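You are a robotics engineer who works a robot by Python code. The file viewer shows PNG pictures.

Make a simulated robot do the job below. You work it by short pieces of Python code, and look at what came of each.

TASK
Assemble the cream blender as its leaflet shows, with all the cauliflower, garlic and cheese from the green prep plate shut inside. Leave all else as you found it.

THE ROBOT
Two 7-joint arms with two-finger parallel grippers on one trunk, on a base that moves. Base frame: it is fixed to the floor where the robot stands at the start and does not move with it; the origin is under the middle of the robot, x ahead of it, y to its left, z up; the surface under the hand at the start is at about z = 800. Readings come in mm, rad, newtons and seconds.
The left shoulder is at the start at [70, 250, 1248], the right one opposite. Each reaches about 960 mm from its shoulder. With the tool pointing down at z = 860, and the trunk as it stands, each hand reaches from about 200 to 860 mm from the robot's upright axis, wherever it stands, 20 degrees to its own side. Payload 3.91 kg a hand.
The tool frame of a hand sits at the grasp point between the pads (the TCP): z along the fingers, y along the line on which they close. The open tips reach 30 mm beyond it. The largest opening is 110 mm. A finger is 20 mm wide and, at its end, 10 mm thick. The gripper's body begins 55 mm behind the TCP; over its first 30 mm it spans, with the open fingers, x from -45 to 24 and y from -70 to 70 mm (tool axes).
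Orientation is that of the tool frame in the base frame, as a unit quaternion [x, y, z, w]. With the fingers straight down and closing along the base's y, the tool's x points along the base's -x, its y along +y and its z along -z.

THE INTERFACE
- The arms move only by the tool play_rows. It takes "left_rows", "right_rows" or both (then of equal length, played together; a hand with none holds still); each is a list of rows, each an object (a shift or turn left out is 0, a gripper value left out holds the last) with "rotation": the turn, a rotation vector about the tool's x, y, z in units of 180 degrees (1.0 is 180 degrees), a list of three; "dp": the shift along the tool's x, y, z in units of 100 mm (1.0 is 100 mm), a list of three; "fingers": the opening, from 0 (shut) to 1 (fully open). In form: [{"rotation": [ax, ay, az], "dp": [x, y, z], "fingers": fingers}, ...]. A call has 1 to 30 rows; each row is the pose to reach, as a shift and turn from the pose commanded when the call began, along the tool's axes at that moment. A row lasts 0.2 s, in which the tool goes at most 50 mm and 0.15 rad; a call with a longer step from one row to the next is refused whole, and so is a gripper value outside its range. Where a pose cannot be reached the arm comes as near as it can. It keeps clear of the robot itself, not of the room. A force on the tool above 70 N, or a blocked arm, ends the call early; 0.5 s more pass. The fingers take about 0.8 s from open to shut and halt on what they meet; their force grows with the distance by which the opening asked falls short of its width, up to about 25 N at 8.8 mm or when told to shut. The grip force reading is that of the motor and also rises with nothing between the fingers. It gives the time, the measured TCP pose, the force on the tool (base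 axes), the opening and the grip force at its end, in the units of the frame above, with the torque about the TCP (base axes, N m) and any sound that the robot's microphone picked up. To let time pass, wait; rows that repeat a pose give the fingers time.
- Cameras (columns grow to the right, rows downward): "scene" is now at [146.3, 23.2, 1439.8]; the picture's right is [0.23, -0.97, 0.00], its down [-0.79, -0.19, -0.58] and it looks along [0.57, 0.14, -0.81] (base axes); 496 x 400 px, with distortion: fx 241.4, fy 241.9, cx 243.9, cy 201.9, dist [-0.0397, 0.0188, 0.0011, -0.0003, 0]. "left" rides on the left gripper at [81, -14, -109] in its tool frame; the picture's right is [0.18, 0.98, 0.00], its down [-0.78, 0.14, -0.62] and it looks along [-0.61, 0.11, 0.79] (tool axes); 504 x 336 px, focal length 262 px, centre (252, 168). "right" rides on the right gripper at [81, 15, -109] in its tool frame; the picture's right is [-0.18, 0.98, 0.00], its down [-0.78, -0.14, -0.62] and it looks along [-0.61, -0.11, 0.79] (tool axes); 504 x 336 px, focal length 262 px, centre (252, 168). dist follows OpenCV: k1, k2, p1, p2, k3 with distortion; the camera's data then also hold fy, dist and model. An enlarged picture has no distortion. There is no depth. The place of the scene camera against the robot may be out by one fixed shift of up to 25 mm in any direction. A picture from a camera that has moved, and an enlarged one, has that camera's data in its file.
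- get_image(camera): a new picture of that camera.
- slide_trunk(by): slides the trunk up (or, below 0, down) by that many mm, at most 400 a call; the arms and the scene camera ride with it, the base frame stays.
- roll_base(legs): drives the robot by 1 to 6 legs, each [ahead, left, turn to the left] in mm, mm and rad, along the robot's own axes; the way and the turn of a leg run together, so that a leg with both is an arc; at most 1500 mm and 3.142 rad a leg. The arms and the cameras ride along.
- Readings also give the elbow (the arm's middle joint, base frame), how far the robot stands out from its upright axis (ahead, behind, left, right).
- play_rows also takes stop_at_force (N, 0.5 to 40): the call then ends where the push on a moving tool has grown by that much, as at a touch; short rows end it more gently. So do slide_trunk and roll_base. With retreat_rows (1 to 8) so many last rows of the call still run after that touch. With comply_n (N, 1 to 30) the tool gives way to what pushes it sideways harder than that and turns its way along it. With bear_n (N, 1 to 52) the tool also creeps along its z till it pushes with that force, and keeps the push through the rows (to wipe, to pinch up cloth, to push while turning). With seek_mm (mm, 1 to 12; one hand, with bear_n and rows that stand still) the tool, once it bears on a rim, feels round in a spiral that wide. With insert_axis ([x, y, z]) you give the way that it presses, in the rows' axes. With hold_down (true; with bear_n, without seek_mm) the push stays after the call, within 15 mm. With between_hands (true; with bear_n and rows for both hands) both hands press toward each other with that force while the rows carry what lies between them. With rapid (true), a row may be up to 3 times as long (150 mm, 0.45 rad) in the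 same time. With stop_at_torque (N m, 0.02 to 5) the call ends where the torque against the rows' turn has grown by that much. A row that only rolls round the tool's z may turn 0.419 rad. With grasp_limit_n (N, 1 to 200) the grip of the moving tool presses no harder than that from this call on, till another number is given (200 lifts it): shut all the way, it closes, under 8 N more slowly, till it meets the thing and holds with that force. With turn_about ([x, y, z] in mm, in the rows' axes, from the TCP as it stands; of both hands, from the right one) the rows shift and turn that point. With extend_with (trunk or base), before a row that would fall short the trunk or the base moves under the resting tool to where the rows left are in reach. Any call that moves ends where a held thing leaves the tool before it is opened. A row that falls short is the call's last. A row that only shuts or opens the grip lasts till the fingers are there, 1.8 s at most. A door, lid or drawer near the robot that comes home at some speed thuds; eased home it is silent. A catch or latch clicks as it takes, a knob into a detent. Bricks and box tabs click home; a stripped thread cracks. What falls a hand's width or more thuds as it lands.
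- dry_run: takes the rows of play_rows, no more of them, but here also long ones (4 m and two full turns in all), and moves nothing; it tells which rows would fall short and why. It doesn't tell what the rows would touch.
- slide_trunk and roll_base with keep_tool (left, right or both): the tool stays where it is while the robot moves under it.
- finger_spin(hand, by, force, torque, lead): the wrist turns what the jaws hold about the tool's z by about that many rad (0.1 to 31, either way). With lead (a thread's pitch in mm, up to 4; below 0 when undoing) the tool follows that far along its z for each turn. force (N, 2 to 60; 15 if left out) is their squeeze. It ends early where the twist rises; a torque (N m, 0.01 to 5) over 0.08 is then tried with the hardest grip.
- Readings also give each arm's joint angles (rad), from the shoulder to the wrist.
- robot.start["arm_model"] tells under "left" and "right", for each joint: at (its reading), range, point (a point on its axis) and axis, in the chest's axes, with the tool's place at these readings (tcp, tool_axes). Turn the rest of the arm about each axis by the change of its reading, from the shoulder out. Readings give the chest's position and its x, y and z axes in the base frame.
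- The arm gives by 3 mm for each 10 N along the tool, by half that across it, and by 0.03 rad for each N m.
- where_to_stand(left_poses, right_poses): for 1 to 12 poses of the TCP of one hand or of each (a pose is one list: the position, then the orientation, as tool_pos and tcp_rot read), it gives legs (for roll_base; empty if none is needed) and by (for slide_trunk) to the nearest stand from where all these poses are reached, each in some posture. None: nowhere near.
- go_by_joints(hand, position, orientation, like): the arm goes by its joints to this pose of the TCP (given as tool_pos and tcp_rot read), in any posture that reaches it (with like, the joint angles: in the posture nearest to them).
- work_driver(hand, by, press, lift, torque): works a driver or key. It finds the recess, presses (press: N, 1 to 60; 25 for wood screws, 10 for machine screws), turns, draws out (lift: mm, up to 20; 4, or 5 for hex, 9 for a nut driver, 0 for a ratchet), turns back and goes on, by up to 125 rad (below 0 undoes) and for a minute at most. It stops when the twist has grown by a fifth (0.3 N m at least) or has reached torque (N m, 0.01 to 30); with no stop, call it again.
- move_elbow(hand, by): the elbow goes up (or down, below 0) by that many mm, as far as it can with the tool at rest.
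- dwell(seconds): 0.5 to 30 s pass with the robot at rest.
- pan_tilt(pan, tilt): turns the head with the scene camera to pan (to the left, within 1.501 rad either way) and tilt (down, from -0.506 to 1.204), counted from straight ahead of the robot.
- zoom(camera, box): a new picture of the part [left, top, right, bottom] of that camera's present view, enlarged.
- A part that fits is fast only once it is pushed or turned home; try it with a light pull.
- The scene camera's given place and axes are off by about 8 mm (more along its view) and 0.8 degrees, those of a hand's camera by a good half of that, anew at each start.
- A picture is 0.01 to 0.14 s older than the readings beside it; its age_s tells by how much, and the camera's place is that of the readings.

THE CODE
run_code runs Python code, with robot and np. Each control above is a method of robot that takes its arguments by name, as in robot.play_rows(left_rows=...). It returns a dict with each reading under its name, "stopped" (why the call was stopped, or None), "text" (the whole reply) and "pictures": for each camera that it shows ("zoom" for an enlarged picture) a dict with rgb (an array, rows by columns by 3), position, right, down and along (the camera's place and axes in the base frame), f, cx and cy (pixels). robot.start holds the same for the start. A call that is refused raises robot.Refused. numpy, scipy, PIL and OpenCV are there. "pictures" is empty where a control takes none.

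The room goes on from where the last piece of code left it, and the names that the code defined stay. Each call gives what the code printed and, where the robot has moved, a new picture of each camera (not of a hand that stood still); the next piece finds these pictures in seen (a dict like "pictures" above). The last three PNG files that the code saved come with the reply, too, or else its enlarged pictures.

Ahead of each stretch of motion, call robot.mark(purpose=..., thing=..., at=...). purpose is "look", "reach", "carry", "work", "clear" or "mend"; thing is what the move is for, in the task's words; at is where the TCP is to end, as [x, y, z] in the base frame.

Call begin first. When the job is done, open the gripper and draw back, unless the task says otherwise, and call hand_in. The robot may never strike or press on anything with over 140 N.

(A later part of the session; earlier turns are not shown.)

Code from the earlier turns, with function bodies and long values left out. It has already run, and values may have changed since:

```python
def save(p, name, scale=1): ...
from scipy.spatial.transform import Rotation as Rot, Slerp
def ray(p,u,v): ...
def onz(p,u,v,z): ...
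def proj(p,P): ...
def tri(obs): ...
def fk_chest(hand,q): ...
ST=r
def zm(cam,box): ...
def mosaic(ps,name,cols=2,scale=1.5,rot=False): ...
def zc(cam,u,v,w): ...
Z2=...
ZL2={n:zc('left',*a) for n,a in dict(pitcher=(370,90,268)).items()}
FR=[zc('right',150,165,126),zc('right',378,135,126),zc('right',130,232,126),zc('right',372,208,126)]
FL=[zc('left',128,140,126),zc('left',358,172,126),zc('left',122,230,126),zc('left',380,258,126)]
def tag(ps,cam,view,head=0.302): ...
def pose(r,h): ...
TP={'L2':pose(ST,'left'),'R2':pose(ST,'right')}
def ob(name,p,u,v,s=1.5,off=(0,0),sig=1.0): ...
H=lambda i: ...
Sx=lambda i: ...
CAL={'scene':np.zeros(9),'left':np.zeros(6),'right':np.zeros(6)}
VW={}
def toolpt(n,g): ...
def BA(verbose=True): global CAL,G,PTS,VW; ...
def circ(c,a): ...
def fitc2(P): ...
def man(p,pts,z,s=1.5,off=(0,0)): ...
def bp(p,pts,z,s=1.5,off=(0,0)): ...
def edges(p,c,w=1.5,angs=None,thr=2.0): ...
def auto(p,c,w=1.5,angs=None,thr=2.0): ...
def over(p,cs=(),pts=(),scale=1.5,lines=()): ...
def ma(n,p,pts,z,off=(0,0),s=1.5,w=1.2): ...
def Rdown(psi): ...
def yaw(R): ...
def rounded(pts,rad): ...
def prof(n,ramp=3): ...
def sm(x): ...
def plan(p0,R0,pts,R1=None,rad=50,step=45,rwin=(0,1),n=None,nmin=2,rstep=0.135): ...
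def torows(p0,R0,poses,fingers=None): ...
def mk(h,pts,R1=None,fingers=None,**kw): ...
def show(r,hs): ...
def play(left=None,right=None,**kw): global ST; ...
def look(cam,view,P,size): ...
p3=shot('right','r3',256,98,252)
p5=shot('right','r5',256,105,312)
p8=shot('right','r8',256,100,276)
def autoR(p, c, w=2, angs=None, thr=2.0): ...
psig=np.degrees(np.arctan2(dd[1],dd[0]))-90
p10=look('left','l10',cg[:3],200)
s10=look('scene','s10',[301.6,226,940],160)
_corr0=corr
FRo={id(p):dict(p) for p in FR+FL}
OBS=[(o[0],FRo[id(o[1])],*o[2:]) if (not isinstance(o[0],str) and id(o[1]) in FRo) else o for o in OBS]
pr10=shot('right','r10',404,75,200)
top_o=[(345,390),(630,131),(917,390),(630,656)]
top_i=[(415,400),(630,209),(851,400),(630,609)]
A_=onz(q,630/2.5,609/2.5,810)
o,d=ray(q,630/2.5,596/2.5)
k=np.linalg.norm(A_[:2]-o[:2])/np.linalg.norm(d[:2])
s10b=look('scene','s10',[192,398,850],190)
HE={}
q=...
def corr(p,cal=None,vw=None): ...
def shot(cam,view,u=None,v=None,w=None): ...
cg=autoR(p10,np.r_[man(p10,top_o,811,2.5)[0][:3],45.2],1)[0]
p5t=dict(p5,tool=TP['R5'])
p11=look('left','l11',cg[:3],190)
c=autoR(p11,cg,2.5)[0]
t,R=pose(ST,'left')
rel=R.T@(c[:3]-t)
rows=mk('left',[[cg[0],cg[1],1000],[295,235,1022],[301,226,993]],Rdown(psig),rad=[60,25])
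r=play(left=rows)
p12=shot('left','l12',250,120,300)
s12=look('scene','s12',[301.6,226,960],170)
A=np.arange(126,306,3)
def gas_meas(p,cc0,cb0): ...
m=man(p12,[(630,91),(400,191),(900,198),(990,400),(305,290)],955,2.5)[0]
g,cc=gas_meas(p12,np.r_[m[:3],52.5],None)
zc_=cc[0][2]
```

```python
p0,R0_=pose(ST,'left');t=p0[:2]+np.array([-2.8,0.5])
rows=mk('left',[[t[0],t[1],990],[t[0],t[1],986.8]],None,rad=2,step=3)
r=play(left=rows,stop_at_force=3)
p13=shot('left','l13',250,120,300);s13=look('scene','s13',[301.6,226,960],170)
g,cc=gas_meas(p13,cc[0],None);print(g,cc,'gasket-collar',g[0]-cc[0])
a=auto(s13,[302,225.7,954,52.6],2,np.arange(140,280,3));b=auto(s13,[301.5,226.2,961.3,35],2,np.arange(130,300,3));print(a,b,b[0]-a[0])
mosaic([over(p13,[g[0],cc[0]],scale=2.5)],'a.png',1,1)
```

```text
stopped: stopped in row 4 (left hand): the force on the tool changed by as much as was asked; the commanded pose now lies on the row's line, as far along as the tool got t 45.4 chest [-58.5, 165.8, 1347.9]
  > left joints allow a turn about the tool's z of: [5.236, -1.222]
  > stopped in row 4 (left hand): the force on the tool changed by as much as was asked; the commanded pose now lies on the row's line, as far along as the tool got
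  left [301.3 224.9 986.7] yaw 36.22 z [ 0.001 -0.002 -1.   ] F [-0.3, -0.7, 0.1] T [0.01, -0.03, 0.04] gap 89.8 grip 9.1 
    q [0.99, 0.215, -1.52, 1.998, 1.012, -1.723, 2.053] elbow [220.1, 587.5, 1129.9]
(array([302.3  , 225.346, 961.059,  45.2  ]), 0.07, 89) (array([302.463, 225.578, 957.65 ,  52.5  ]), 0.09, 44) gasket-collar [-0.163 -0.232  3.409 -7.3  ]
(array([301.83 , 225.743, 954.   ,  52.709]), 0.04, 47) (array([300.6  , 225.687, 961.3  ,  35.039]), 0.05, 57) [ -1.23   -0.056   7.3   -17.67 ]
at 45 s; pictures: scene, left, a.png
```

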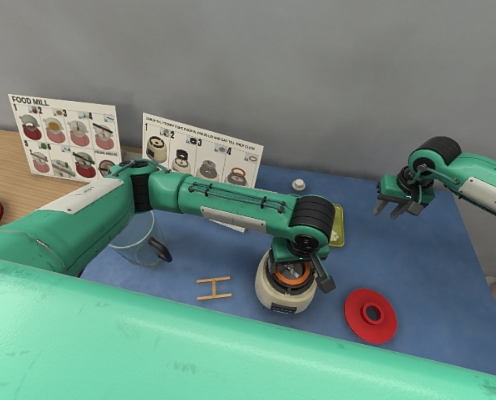

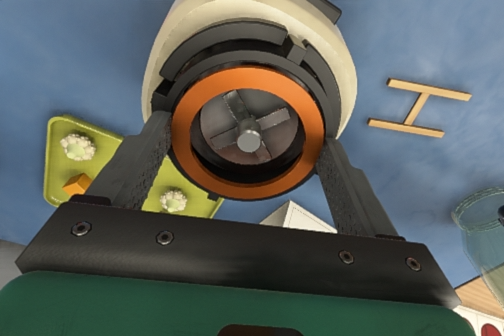

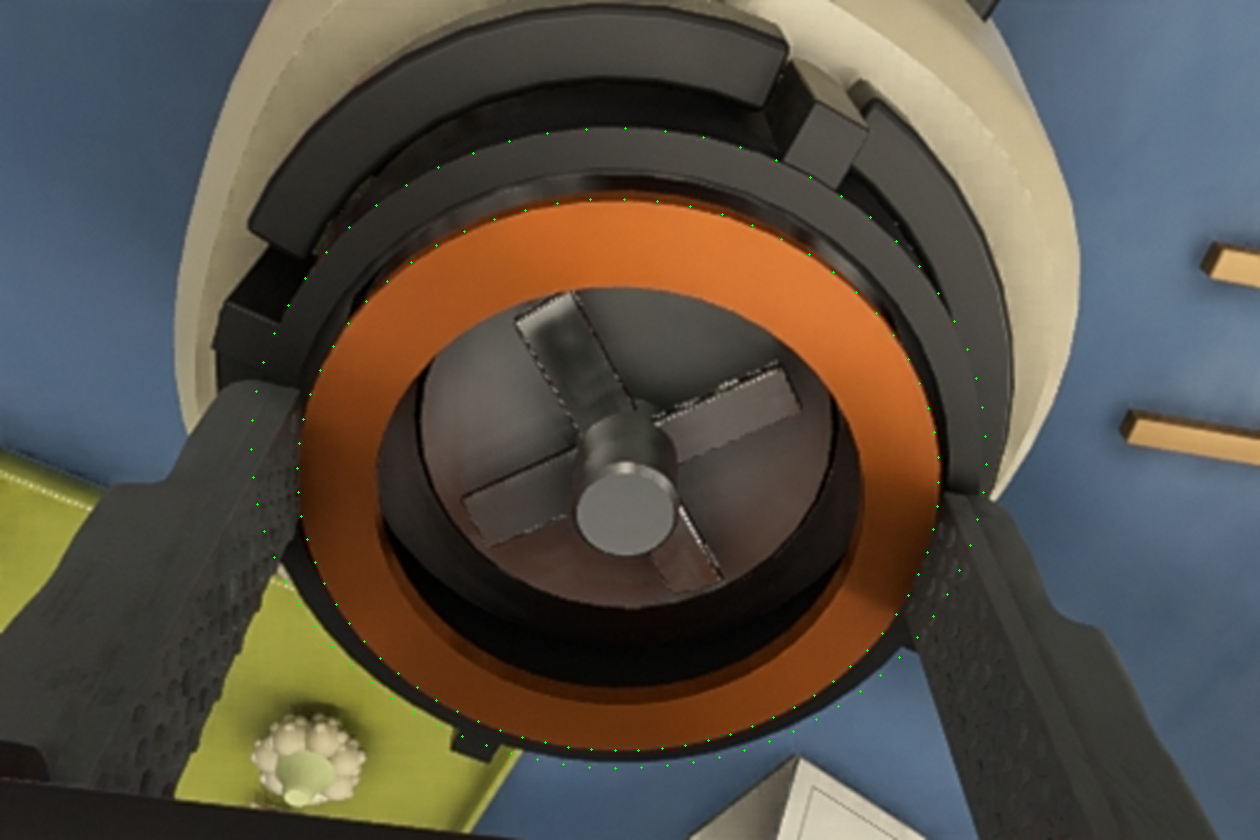

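```python
robot.mark(purpose='clear',thing='blender gasket',at=[301,226,987])
r=play(left=[{'fingers':0.88}],grasp_limit_n=200)
p14=shot('left','l14',250,120,228);s14=look('scene','s14',[301.6,226,945],140)
mosaic([p14],'a.png',1,2.5);mosaic([s14],'b.png',1,2)
```

```text
stopped: None t 46.8 chest [-58.4, 165.9, 1347.9]
  > left_mean force: [0.3, 0.23, 0.35]
  > right_mean force: [0.04, 0.01, 0.09]
  > left joints allow a turn about the tool's z of: [5.236, -1.222]
  left [301.2 225.4 986.4] yaw 36.22 z [ 0.002  0.001 -1.   ] F [1.3, 0.7, 2.0] T [0.02, -0.04, -0.01] gap 96.8 grip 0.0 
    q [0.99, 0.215, -1.52, 1.998, 1.012, -1.726, 2.053] elbow [220.1, 587.5, 1129.9]
at 47 s; pictures: scene, left, a.png, b.png
```

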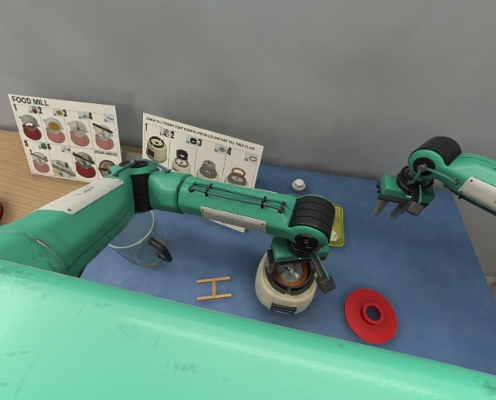

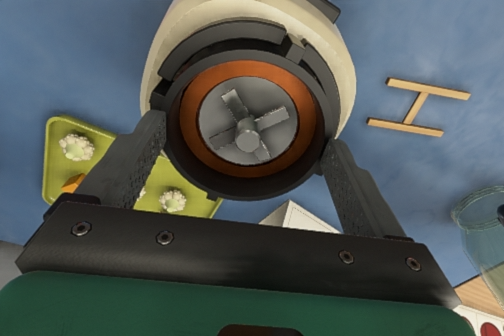

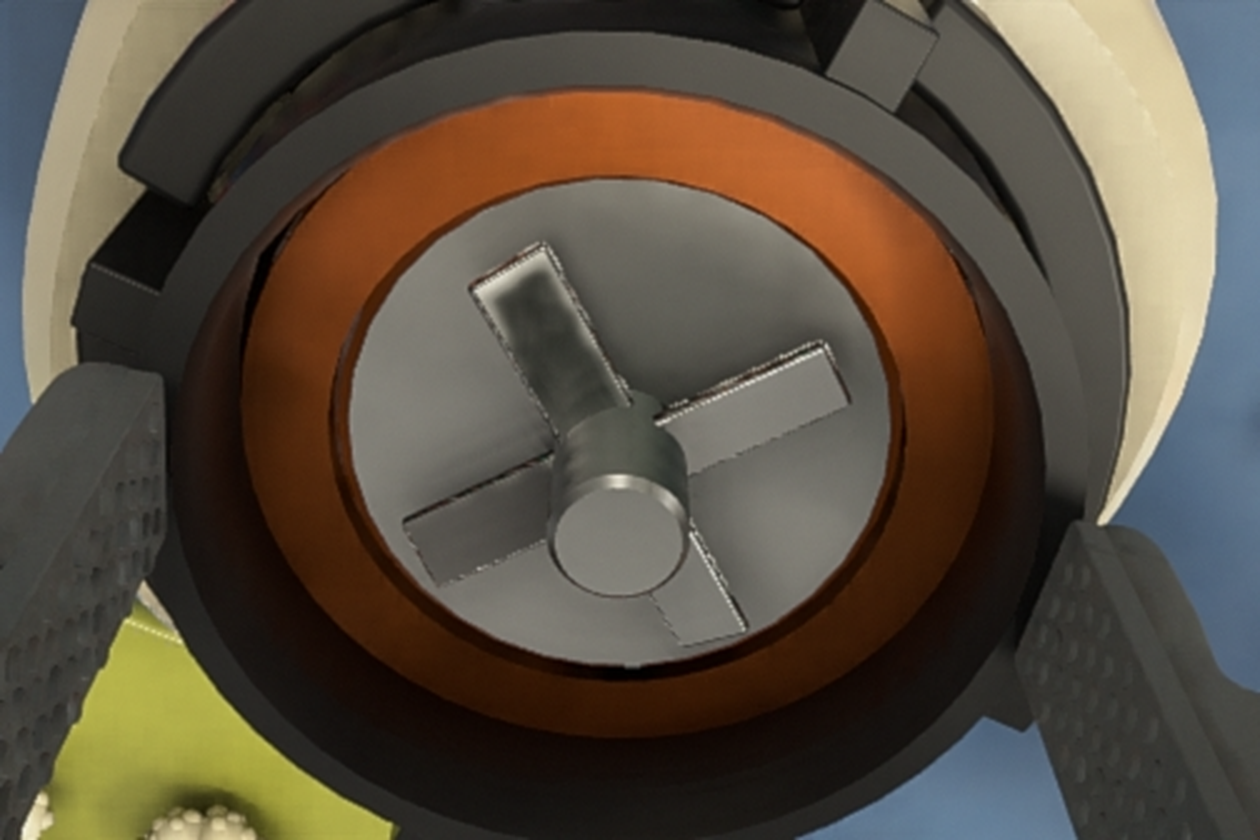

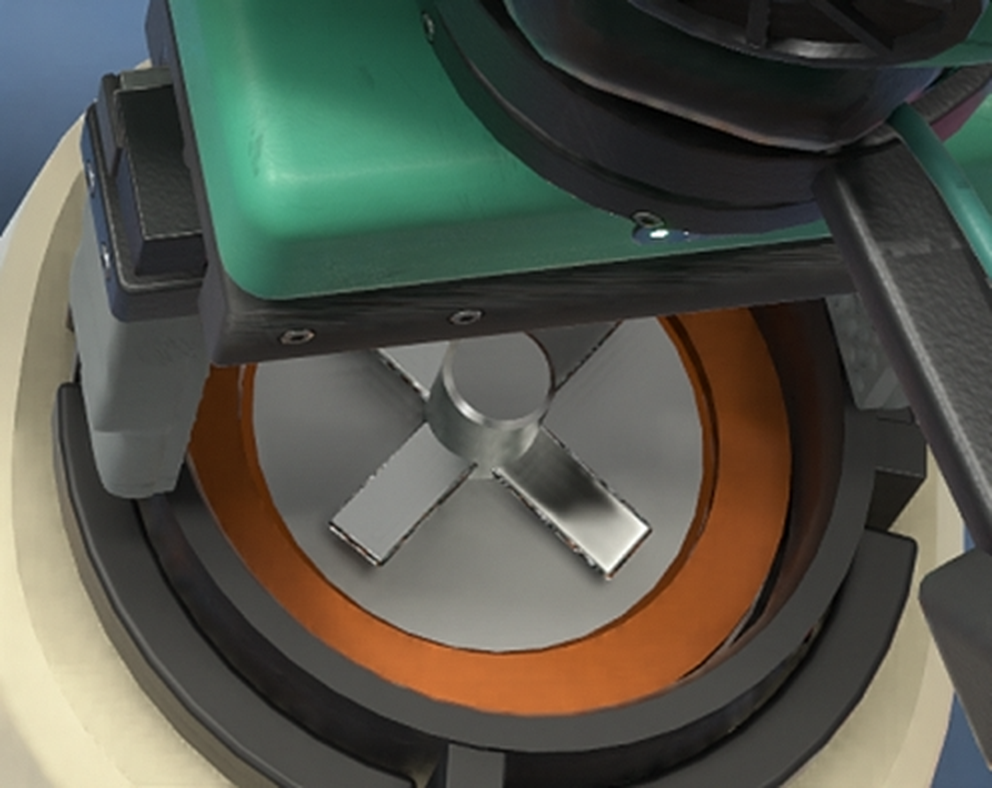

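```python
for zz in (988,992,996):
    a=ma('rim S',Z2['pitcher'],[(856,860),(1015,983),(1256,770),(1190,668),(920,730),(1170,925)],zz,Sx(3)); b=ma('rim L',ZL2['pitcher'],[(128,1270),(355,1474),(712,1120),(620,1340),(230,1040)],zz,H(4))
print(man(ZL2['pitcher'],[(146,1270),(355,1458),(686,1120),(610,1322),(250,1048)],992,off=H(4)))
PC=np.array([181.3,638.7])
cs=[[*PC,992,68],[*PC,930,65],[*PC,865,61],[*PC,800,46.5]]
im=np.array(Z2['pitcher']['rgb']).astype(float);pe=dict(Z2['pitcher'],rgb=np.clip((im-[70,100,130])*2.5+128,0,255))
mosaic([over(pe,cs,scale=3)],'a.png',1,1)
im=np.array(ZL2['pitcher']['rgb']).astype(float);pe=dict(ZL2['pitcher'],rgb=np.clip((im-[75,100,120])*3+128,0,255))
mosaic([over(pe,cs,scale=3)],'b.png',1,1)
```

```text
rim S man [182.5 641.3 988.   68.3] 0.1 auto [182.9 641.6 988.   68.7] (0.12, 91)
rim L man [182.4 642.5 988.   70.7] 0.1 auto [182.3 641.6 988.   69.9] (0.09, 61)
rim S man [181.6 638.3 992.   67.8] 0.1 auto [182.  638.6 992.   68.2] (0.12, 90)
rim L man [182.8 639.5 992.   68.6] 0.19 auto [182.3 639.  992.   68.1] (0.16, 83)
rim S man [180.6 635.2 996.   67.3] 0.1 auto [181.  635.6 996.   67.7] (0.12, 90)
rim L man [182.4 637.1 996.   67.1] 0.19 auto [181.9 636.5 996.   66.6] (0.15, 82)
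(array([182.187, 638.616, 992.   ,  63.456]), 0.0929538112154944)
at 47 s; pictures: a.png, b.png
```

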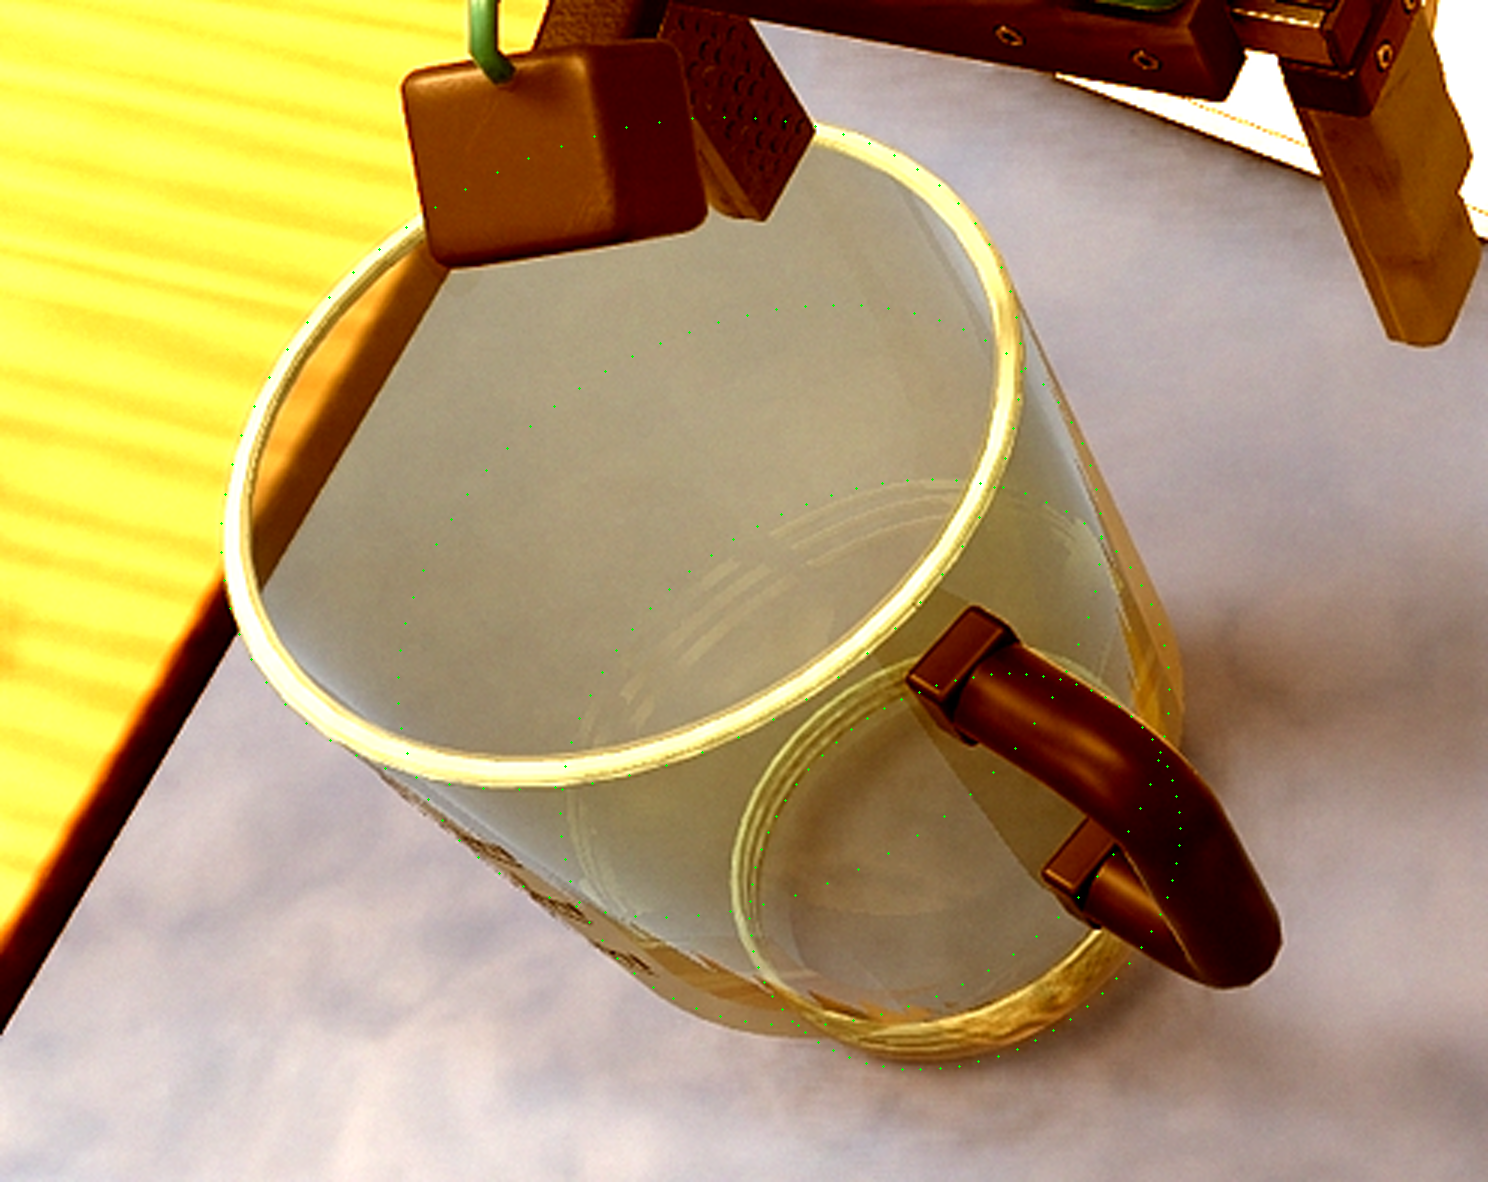

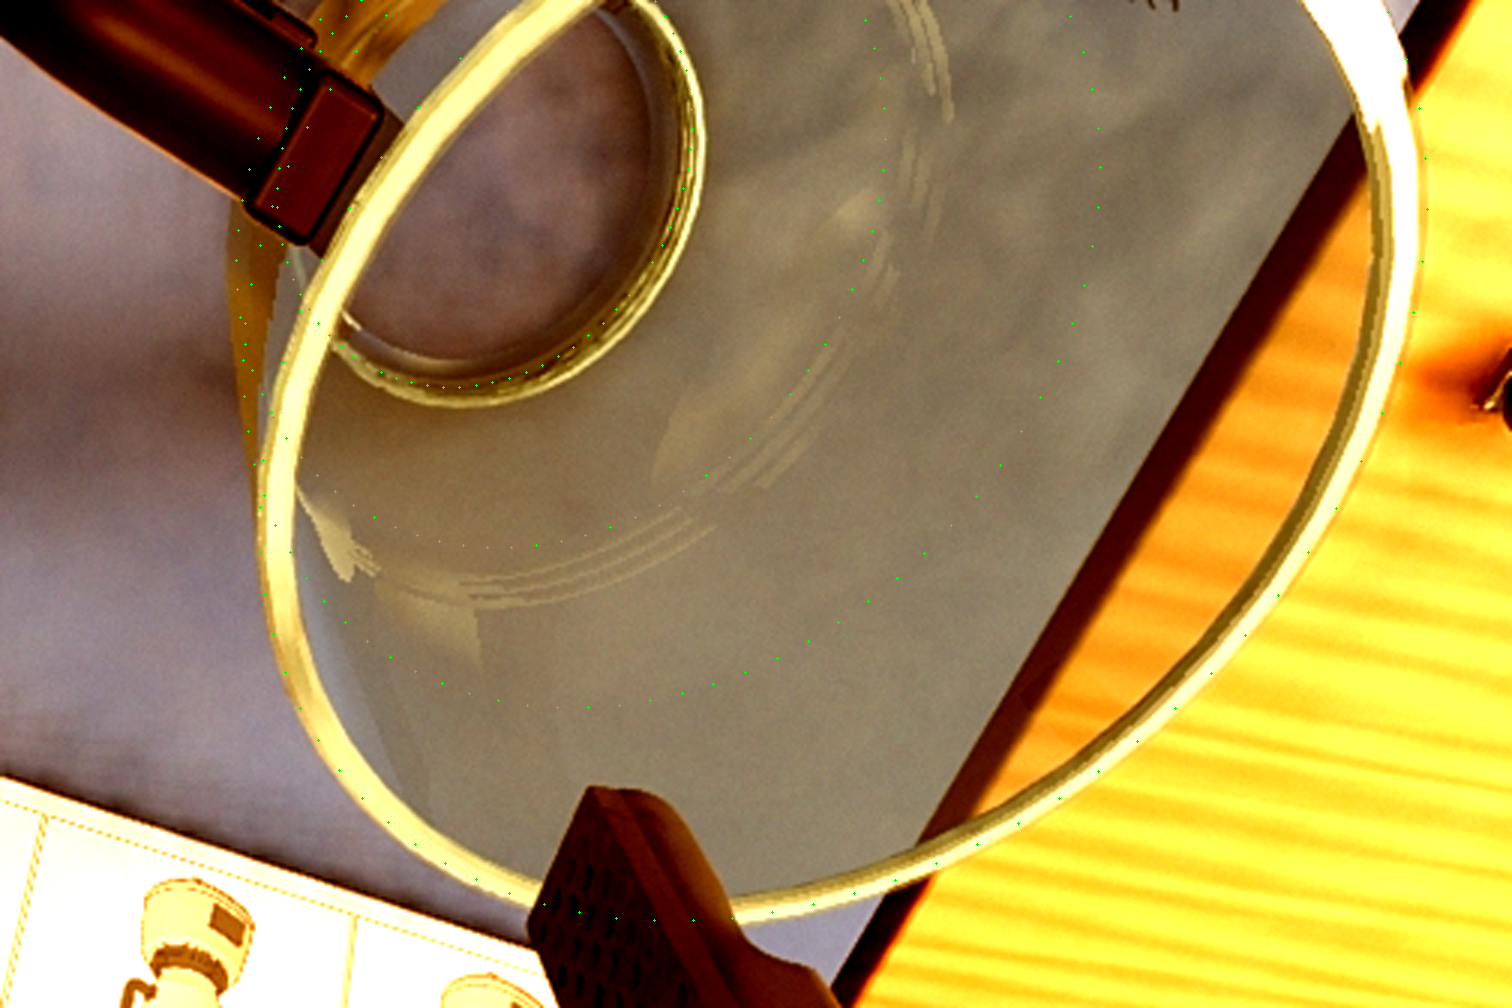

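```python
PC=np.array([182.1,638.8])
def sil(p,u,v):
    o,d=ray(corr(p),u/3,v/3);k=((PC-o[:2])@d[:2])/(d[:2]@d[:2]);X=o+k*d;return round(X[2]),round(float(np.linalg.norm(X[:2]-PC)),1)
print([sil(Z2['pitcher'],*a) for a in [(1020,315),(1060,405),(1120,530),(1165,630)]],[sil(Z2['pitcher'],*a) for a in [(345,748),(400,795),(520,893),(660,990)]],[sil(ZL2['pitcher'],*a) for a in [(232,320),(245,440),(258,560)]])
def Rtilt(psi,tl): return Rdown(psi)@Rot.from_euler('x',-tl,degrees=True).as_matrix()   # tips lean to tool +y
print(Rtilt(61,1.7)[:,2])
phi=-29;gp=PC+65*np.array([np.cos(np.radians(phi)),np.sin(np.radians(phi))]);print(gp)
p0,_=pose(ST,'left')
rows=mk('left',[[p0[0],p0[1]+5,1075],[gp[0]+2,gp[1]-10,1080],[gp[0],gp[1],1040]],Rtilt(61,1.7),rad=[60,35],rwin=(.1,.9))
for i,rw in enumerate(rows):
    if i>=3: rw['fingers']=0.3
print(len(rows),robot.dry_run(left_rows=rows)['text'])
BC=np.array([302,226.])
poses=[]
for psi in range(80,-260,-30):
    ph=np.radians(psi-90);poses.append([BC[0]+65*np.cos(ph),BC[1]+65*np.sin(ph),1095.]+list(Rot.from_matrix(Rtilt(psi,1.7)).as_quat()))
print(robot.where_to_stand(left_poses=[[float(x) for x in p] for p in poses])['text'])
```

```text
[(969, 65.9), (937, 64.1), (888, 62.1), (844, 59.8)] [(975, 67.4), (955, 66.9), (907, 65.2), (847, 60.6)] [(836, 61.7), (917, 65.1), (970, 67.4)]
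[-0.026  0.014 -1.   ]
[238.95  607.287]
14 every row is in reach
legs: []
by: 0.0
at 47 s; pictures: scene
```

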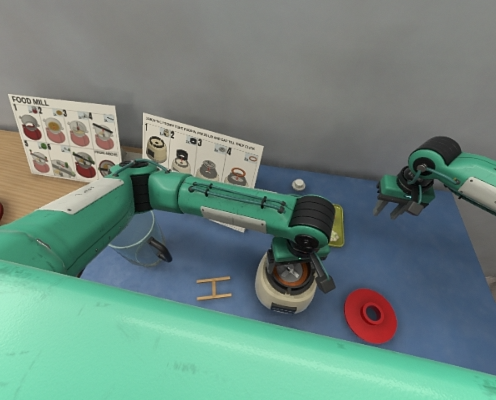

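```python
TL=2.8
er=np.array([np.cos(np.radians(phi)),np.sin(np.radians(phi))])
Rg=Rtilt(61,TL);G0=np.r_[PC+64*er,957];hov=G0-Rg[:,2]*85
robot.mark(purpose='reach',thing='blender pitcher',at=[float(x) for x in G0])
rows=mk('left',[[p0[0],p0[1]+5,1075],hov+[3,-10,38],hov],Rg,rad=[60,33],rwin=(.1,.9))
for i,rw in enumerate(rows):
    if i>=3: rw['fingers']=0.3
r=play(left=rows)
p15=shot('left','l15',330,115,345);s15=look('scene','s15',[301.6,226,945],140)
cr=autoR(p15,[*PC,993,68],3,np.arange(20,250,3));print(cr)
mosaic([over(p15,[cr[0]],scale=2.5)],'a.png',1,1);mosaic([s15],'b.png',1,2)
```

```text
stopped: None t 50.6 chest [-59.1, 167.5, 1345.7]
  > left joints allow a turn about the tool's z of: [4.712, -1.222]
  left [ 239.3  606.6 1041.9] yaw 60.93 z [-0.041  0.022 -0.999] F [-0.6, -0.1, 0.4] T [-0.05, 0.02, 0.02] gap 32.9 grip 0.0 
    q [1.079, 1.225, -1.365, 2.222, 1.288, -1.51, 1.752] elbow [-54.3, 817.5, 1276.9]
(array([182.799, 639.883, 991.24 ,  68.   ]), 0.21, 60)
at 51 s; pictures: scene, left, a.png, b.png
```

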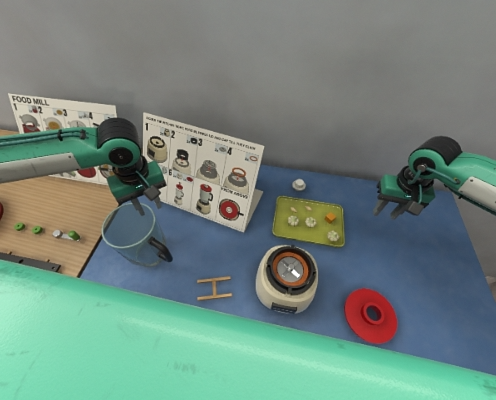

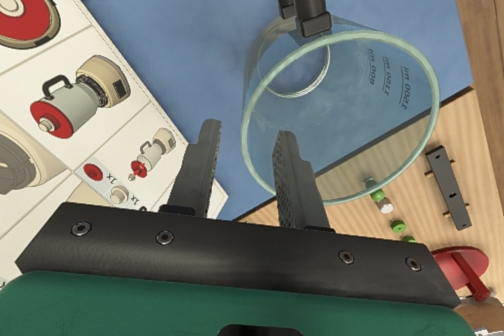

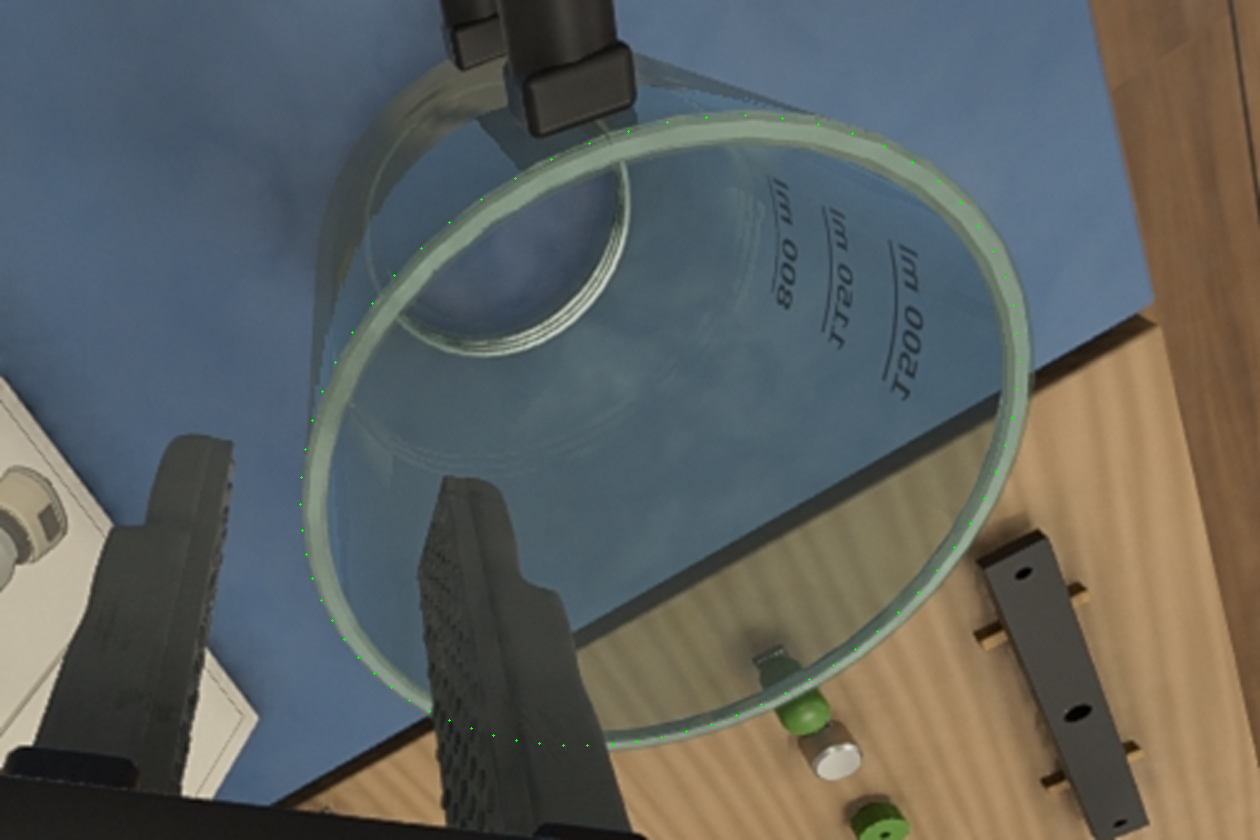

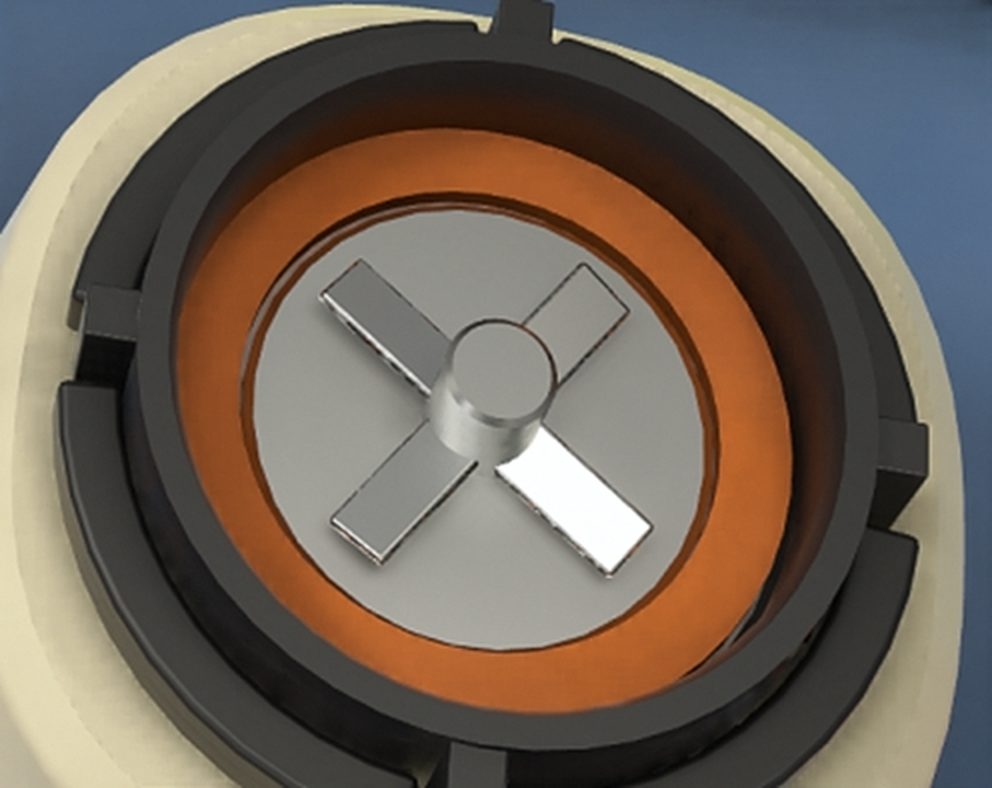

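```python
m=man(p15,[(304,510),(400,275),(760,111),(1031,350),(940,588),(640,749),(375,672)],992,2.5)[0];print(m, man(p15,[(328,510),(420,290),(760,143),(1002,350),(925,570),(640,729),(388,657)],992,2.5)[0])
print('handle',bp(p15,[(524,82),(628,45),(634,100),(535,135)],972,2.5).mean(0))
PC=m[:2];G0=np.r_[PC+64*er,956]
rows=mk('left',[G0],Rg,step=22)
r=play(left=rows)
p16=shot('left','l16');F0=np.array(r['left_wrist_force'])
r=play(left=[{'fingers':0.0}])
p17=shot('left','l17');p17z=shot('left','l17',330,70,210)
mosaic([p16,p17],'a.png',2,1.5);mosaic([over(p17z,[[*PC,800,46],[*PC,825,46]],scale=2.5)],'b.png',1,1)
```

```text
[181.329 640.818 992.     69.135] [181.677 639.51  992.     63.697]
handle [179.037 568.994 972.   ]
stopped: None t 52.4 chest [-60.3, 167.5, 1348.1]
  > left joints allow a turn about the tool's z of: [4.712, -1.222]
  left [238.2 610.8 955.7] yaw 61.18 z [-0.045  0.022 -0.999] F [1.0, 0.2, -0.7] T [0.03, -0.01, 0.03] gap 32.9 grip 0.0 
    q [0.962, 1.175, -1.463, 2.108, 1.138, -1.354, 1.744] elbow [-43.8, 811.2, 1252.2]
stopped: None t 52.9 chest [-60.5, 167.4, 1348.1]
  > left_mean force: [0.02, -0.37, 0.04]
  > right_mean force: [-0.23, -0.3, -0.24]
  > left joints allow a turn about the tool's z of: [4.712, -1.222]
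  left [238.2 610.  954.5] yaw 61.34 z [-0.042  0.019 -0.999] F [-0.6, -1.0, 0.0] T [-0.11, -0.24, 0.07] gap 4.2 grip 24.8 
    q [0.96, 1.176, -1.461, 2.11, 1.138, -1.349, 1.744] elbow [-43.8, 811.2, 1252.2]
at 53 s; pictures: scene, left, a.png, b.png
```

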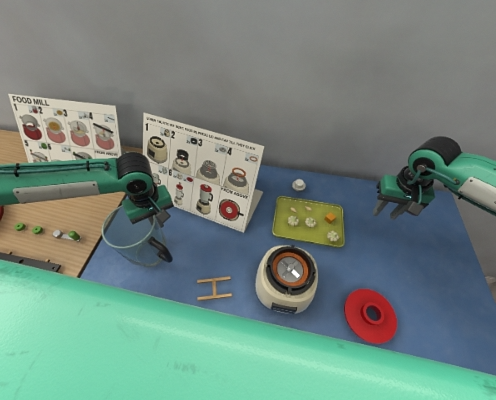

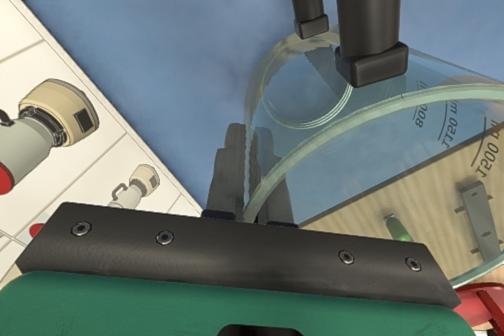

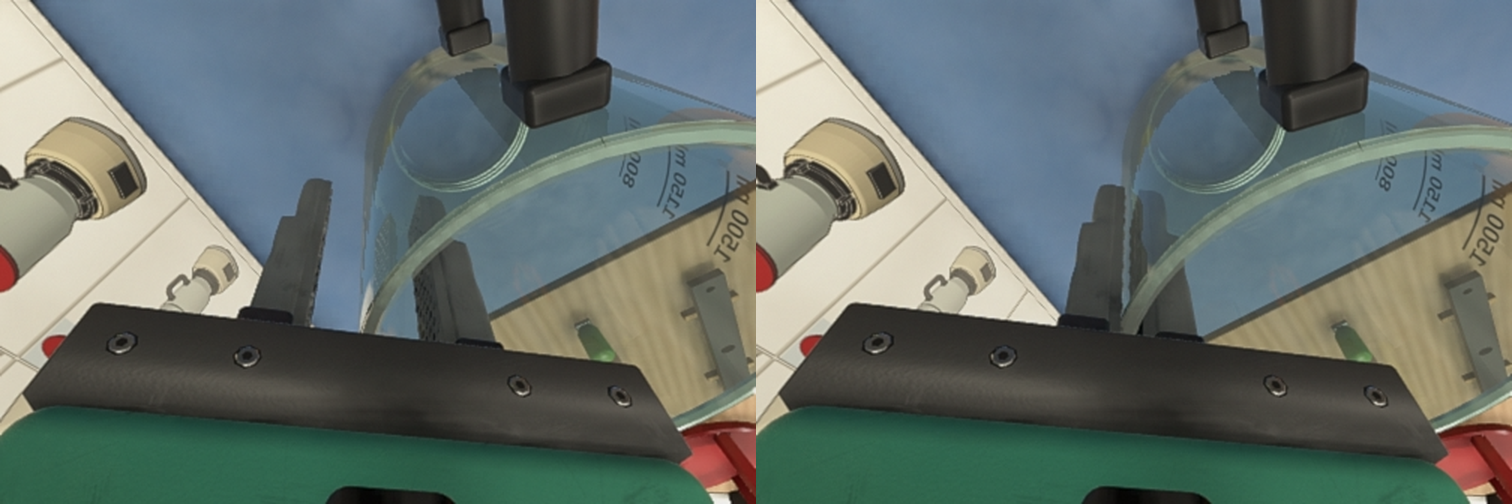

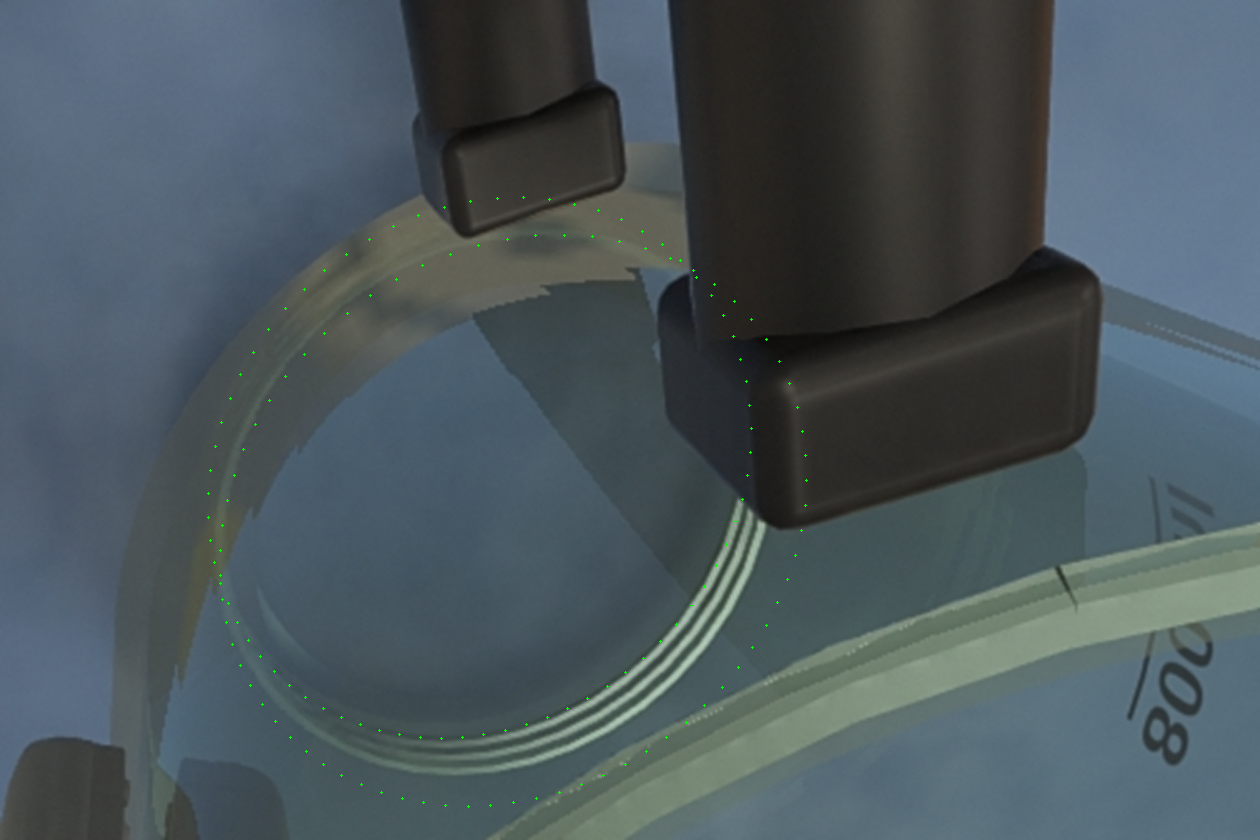

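```python
tg,Rg_m=pose(ST,'left')
robot.mark(purpose='carry',thing='blender pitcher',at=[365,215,1095])
r=play(left=mk('left',[tg+[0,0,45]],None,step=18))
p18=shot('left','l18');p18z=shot('left','l18',330,70,210)
s18=look('scene','s18',[*PC,930],300)
mosaic([p17z,p18z],'a.png',2,1.5);mosaic([s18],'b.png',1,2.5)
```

```text
stopped: None t 54.4 chest [-60.2, 168.6, 1348.5]
  > left joints allow a turn about the tool's z of: [4.712, -1.222]
  left [ 237.8  609.7 1000.5] yaw 61.25 z [-0.046  0.019 -0.999] F [0.2, -0.1, -8.4] T [-0.12, -0.43, 0.01] gap 4.2 grip 25.1 
    q [1.014, 1.21, -1.407, 2.175, 1.216, -1.435, 1.745] elbow [-52.9, 818.4, 1268.1]
at 54 s; pictures: scene, left, a.png, b.png
```

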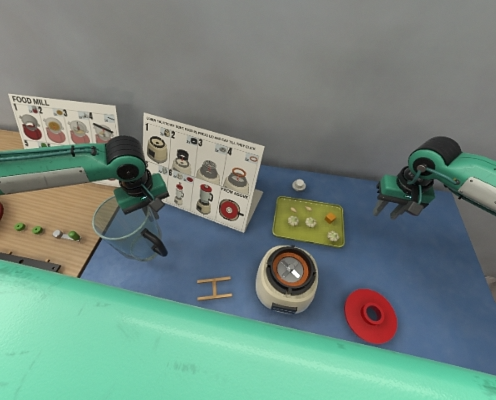

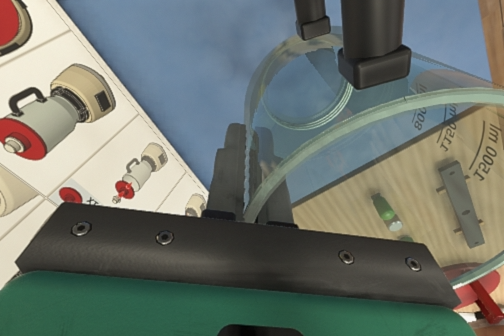

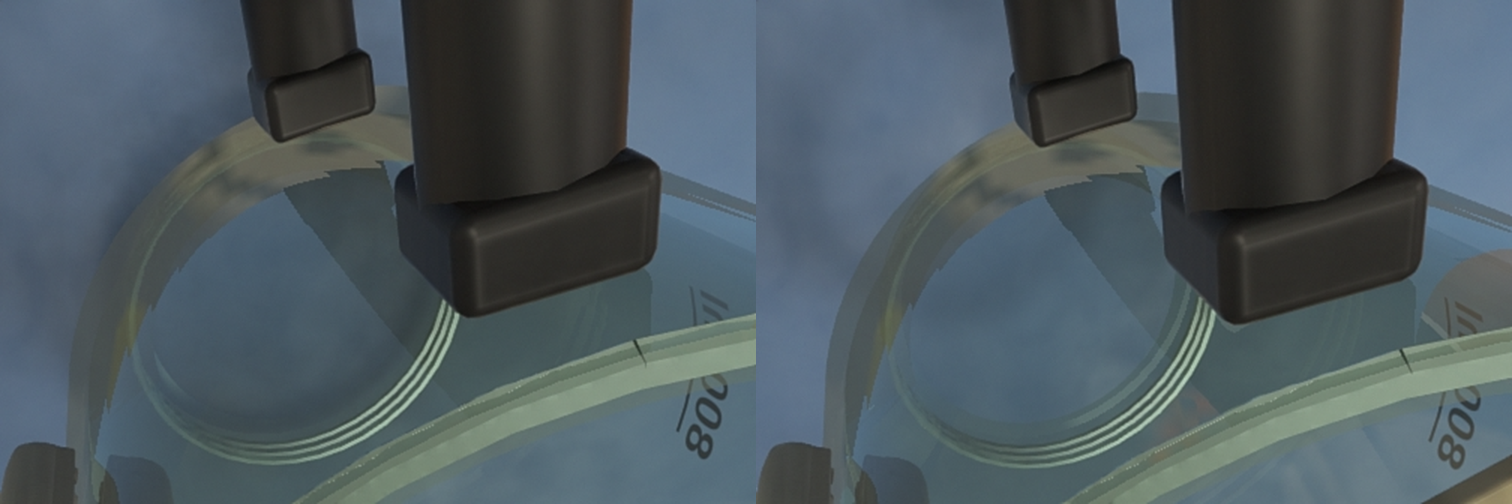

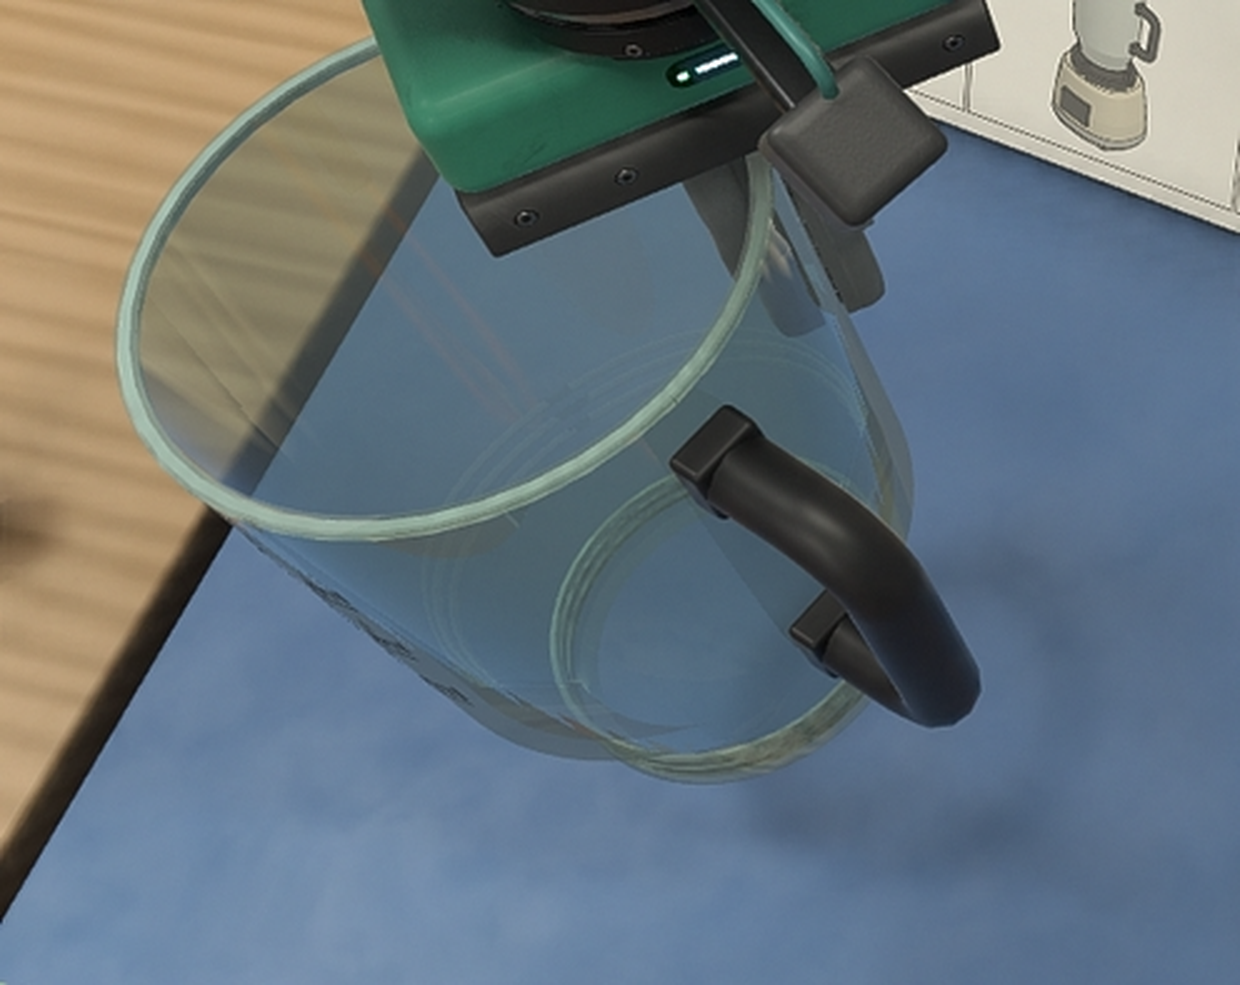

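```python
bt=Rg_m.T@(np.r_[PC,800.5]-tg);print('bottom in tool',bt)
p0,R0_=pose(ST,'left')
Rz=lambda a:Rot.from_euler('z',a,degrees=True).as_matrix()
R1=Rz(20)@R0_
tgt=np.r_[302,226,968]-R1@bt;print(tgt)
rows=mk('left',[[p0[0]+5,p0[1]-15,1150],tgt+[-3,10,30],tgt],R1,rad=[90,28],step=36,rwin=(.1,.9))
print(len(rows),robot.dry_run(left_rows=rows)['text'])
r=play(left=rows)
p19z=shot('left','l19',330,70,210);s19=look('scene','s19',[302,226,1040],260);s19b=look('scene','s19',[302,226,960],150)
mosaic([p19z],'a.png',1,2.5);mosaic([s19],'b.png',1,2.5);mosaic([s19b],'c.png',1,2.5)
```

```text
bottom in tool [ -0.227  57.542 156.808]
[ 366.598  216.671 1121.753]
18 every row is in reach
stopped: None t 59.0 chest [-58.9, 165.6, 1346.8]
  > left joints allow a turn about the tool's z of: [5.76, -0.175]
  left [ 364.5  215.6 1120.1] yaw 80.99 z [-0.046  0.008 -0.999] F [0.8, -0.8, -8.4] T [0.05, -0.45, 0.01] gap 4.2 grip 25.0 
    q [1.367, 0.133, -1.473, 1.873, 1.438, -1.712, 2.836] elbow [290.4, 573.4, 1270.0]
at 59 s; pictures: scene, left, a.png, b.png, c.png
```

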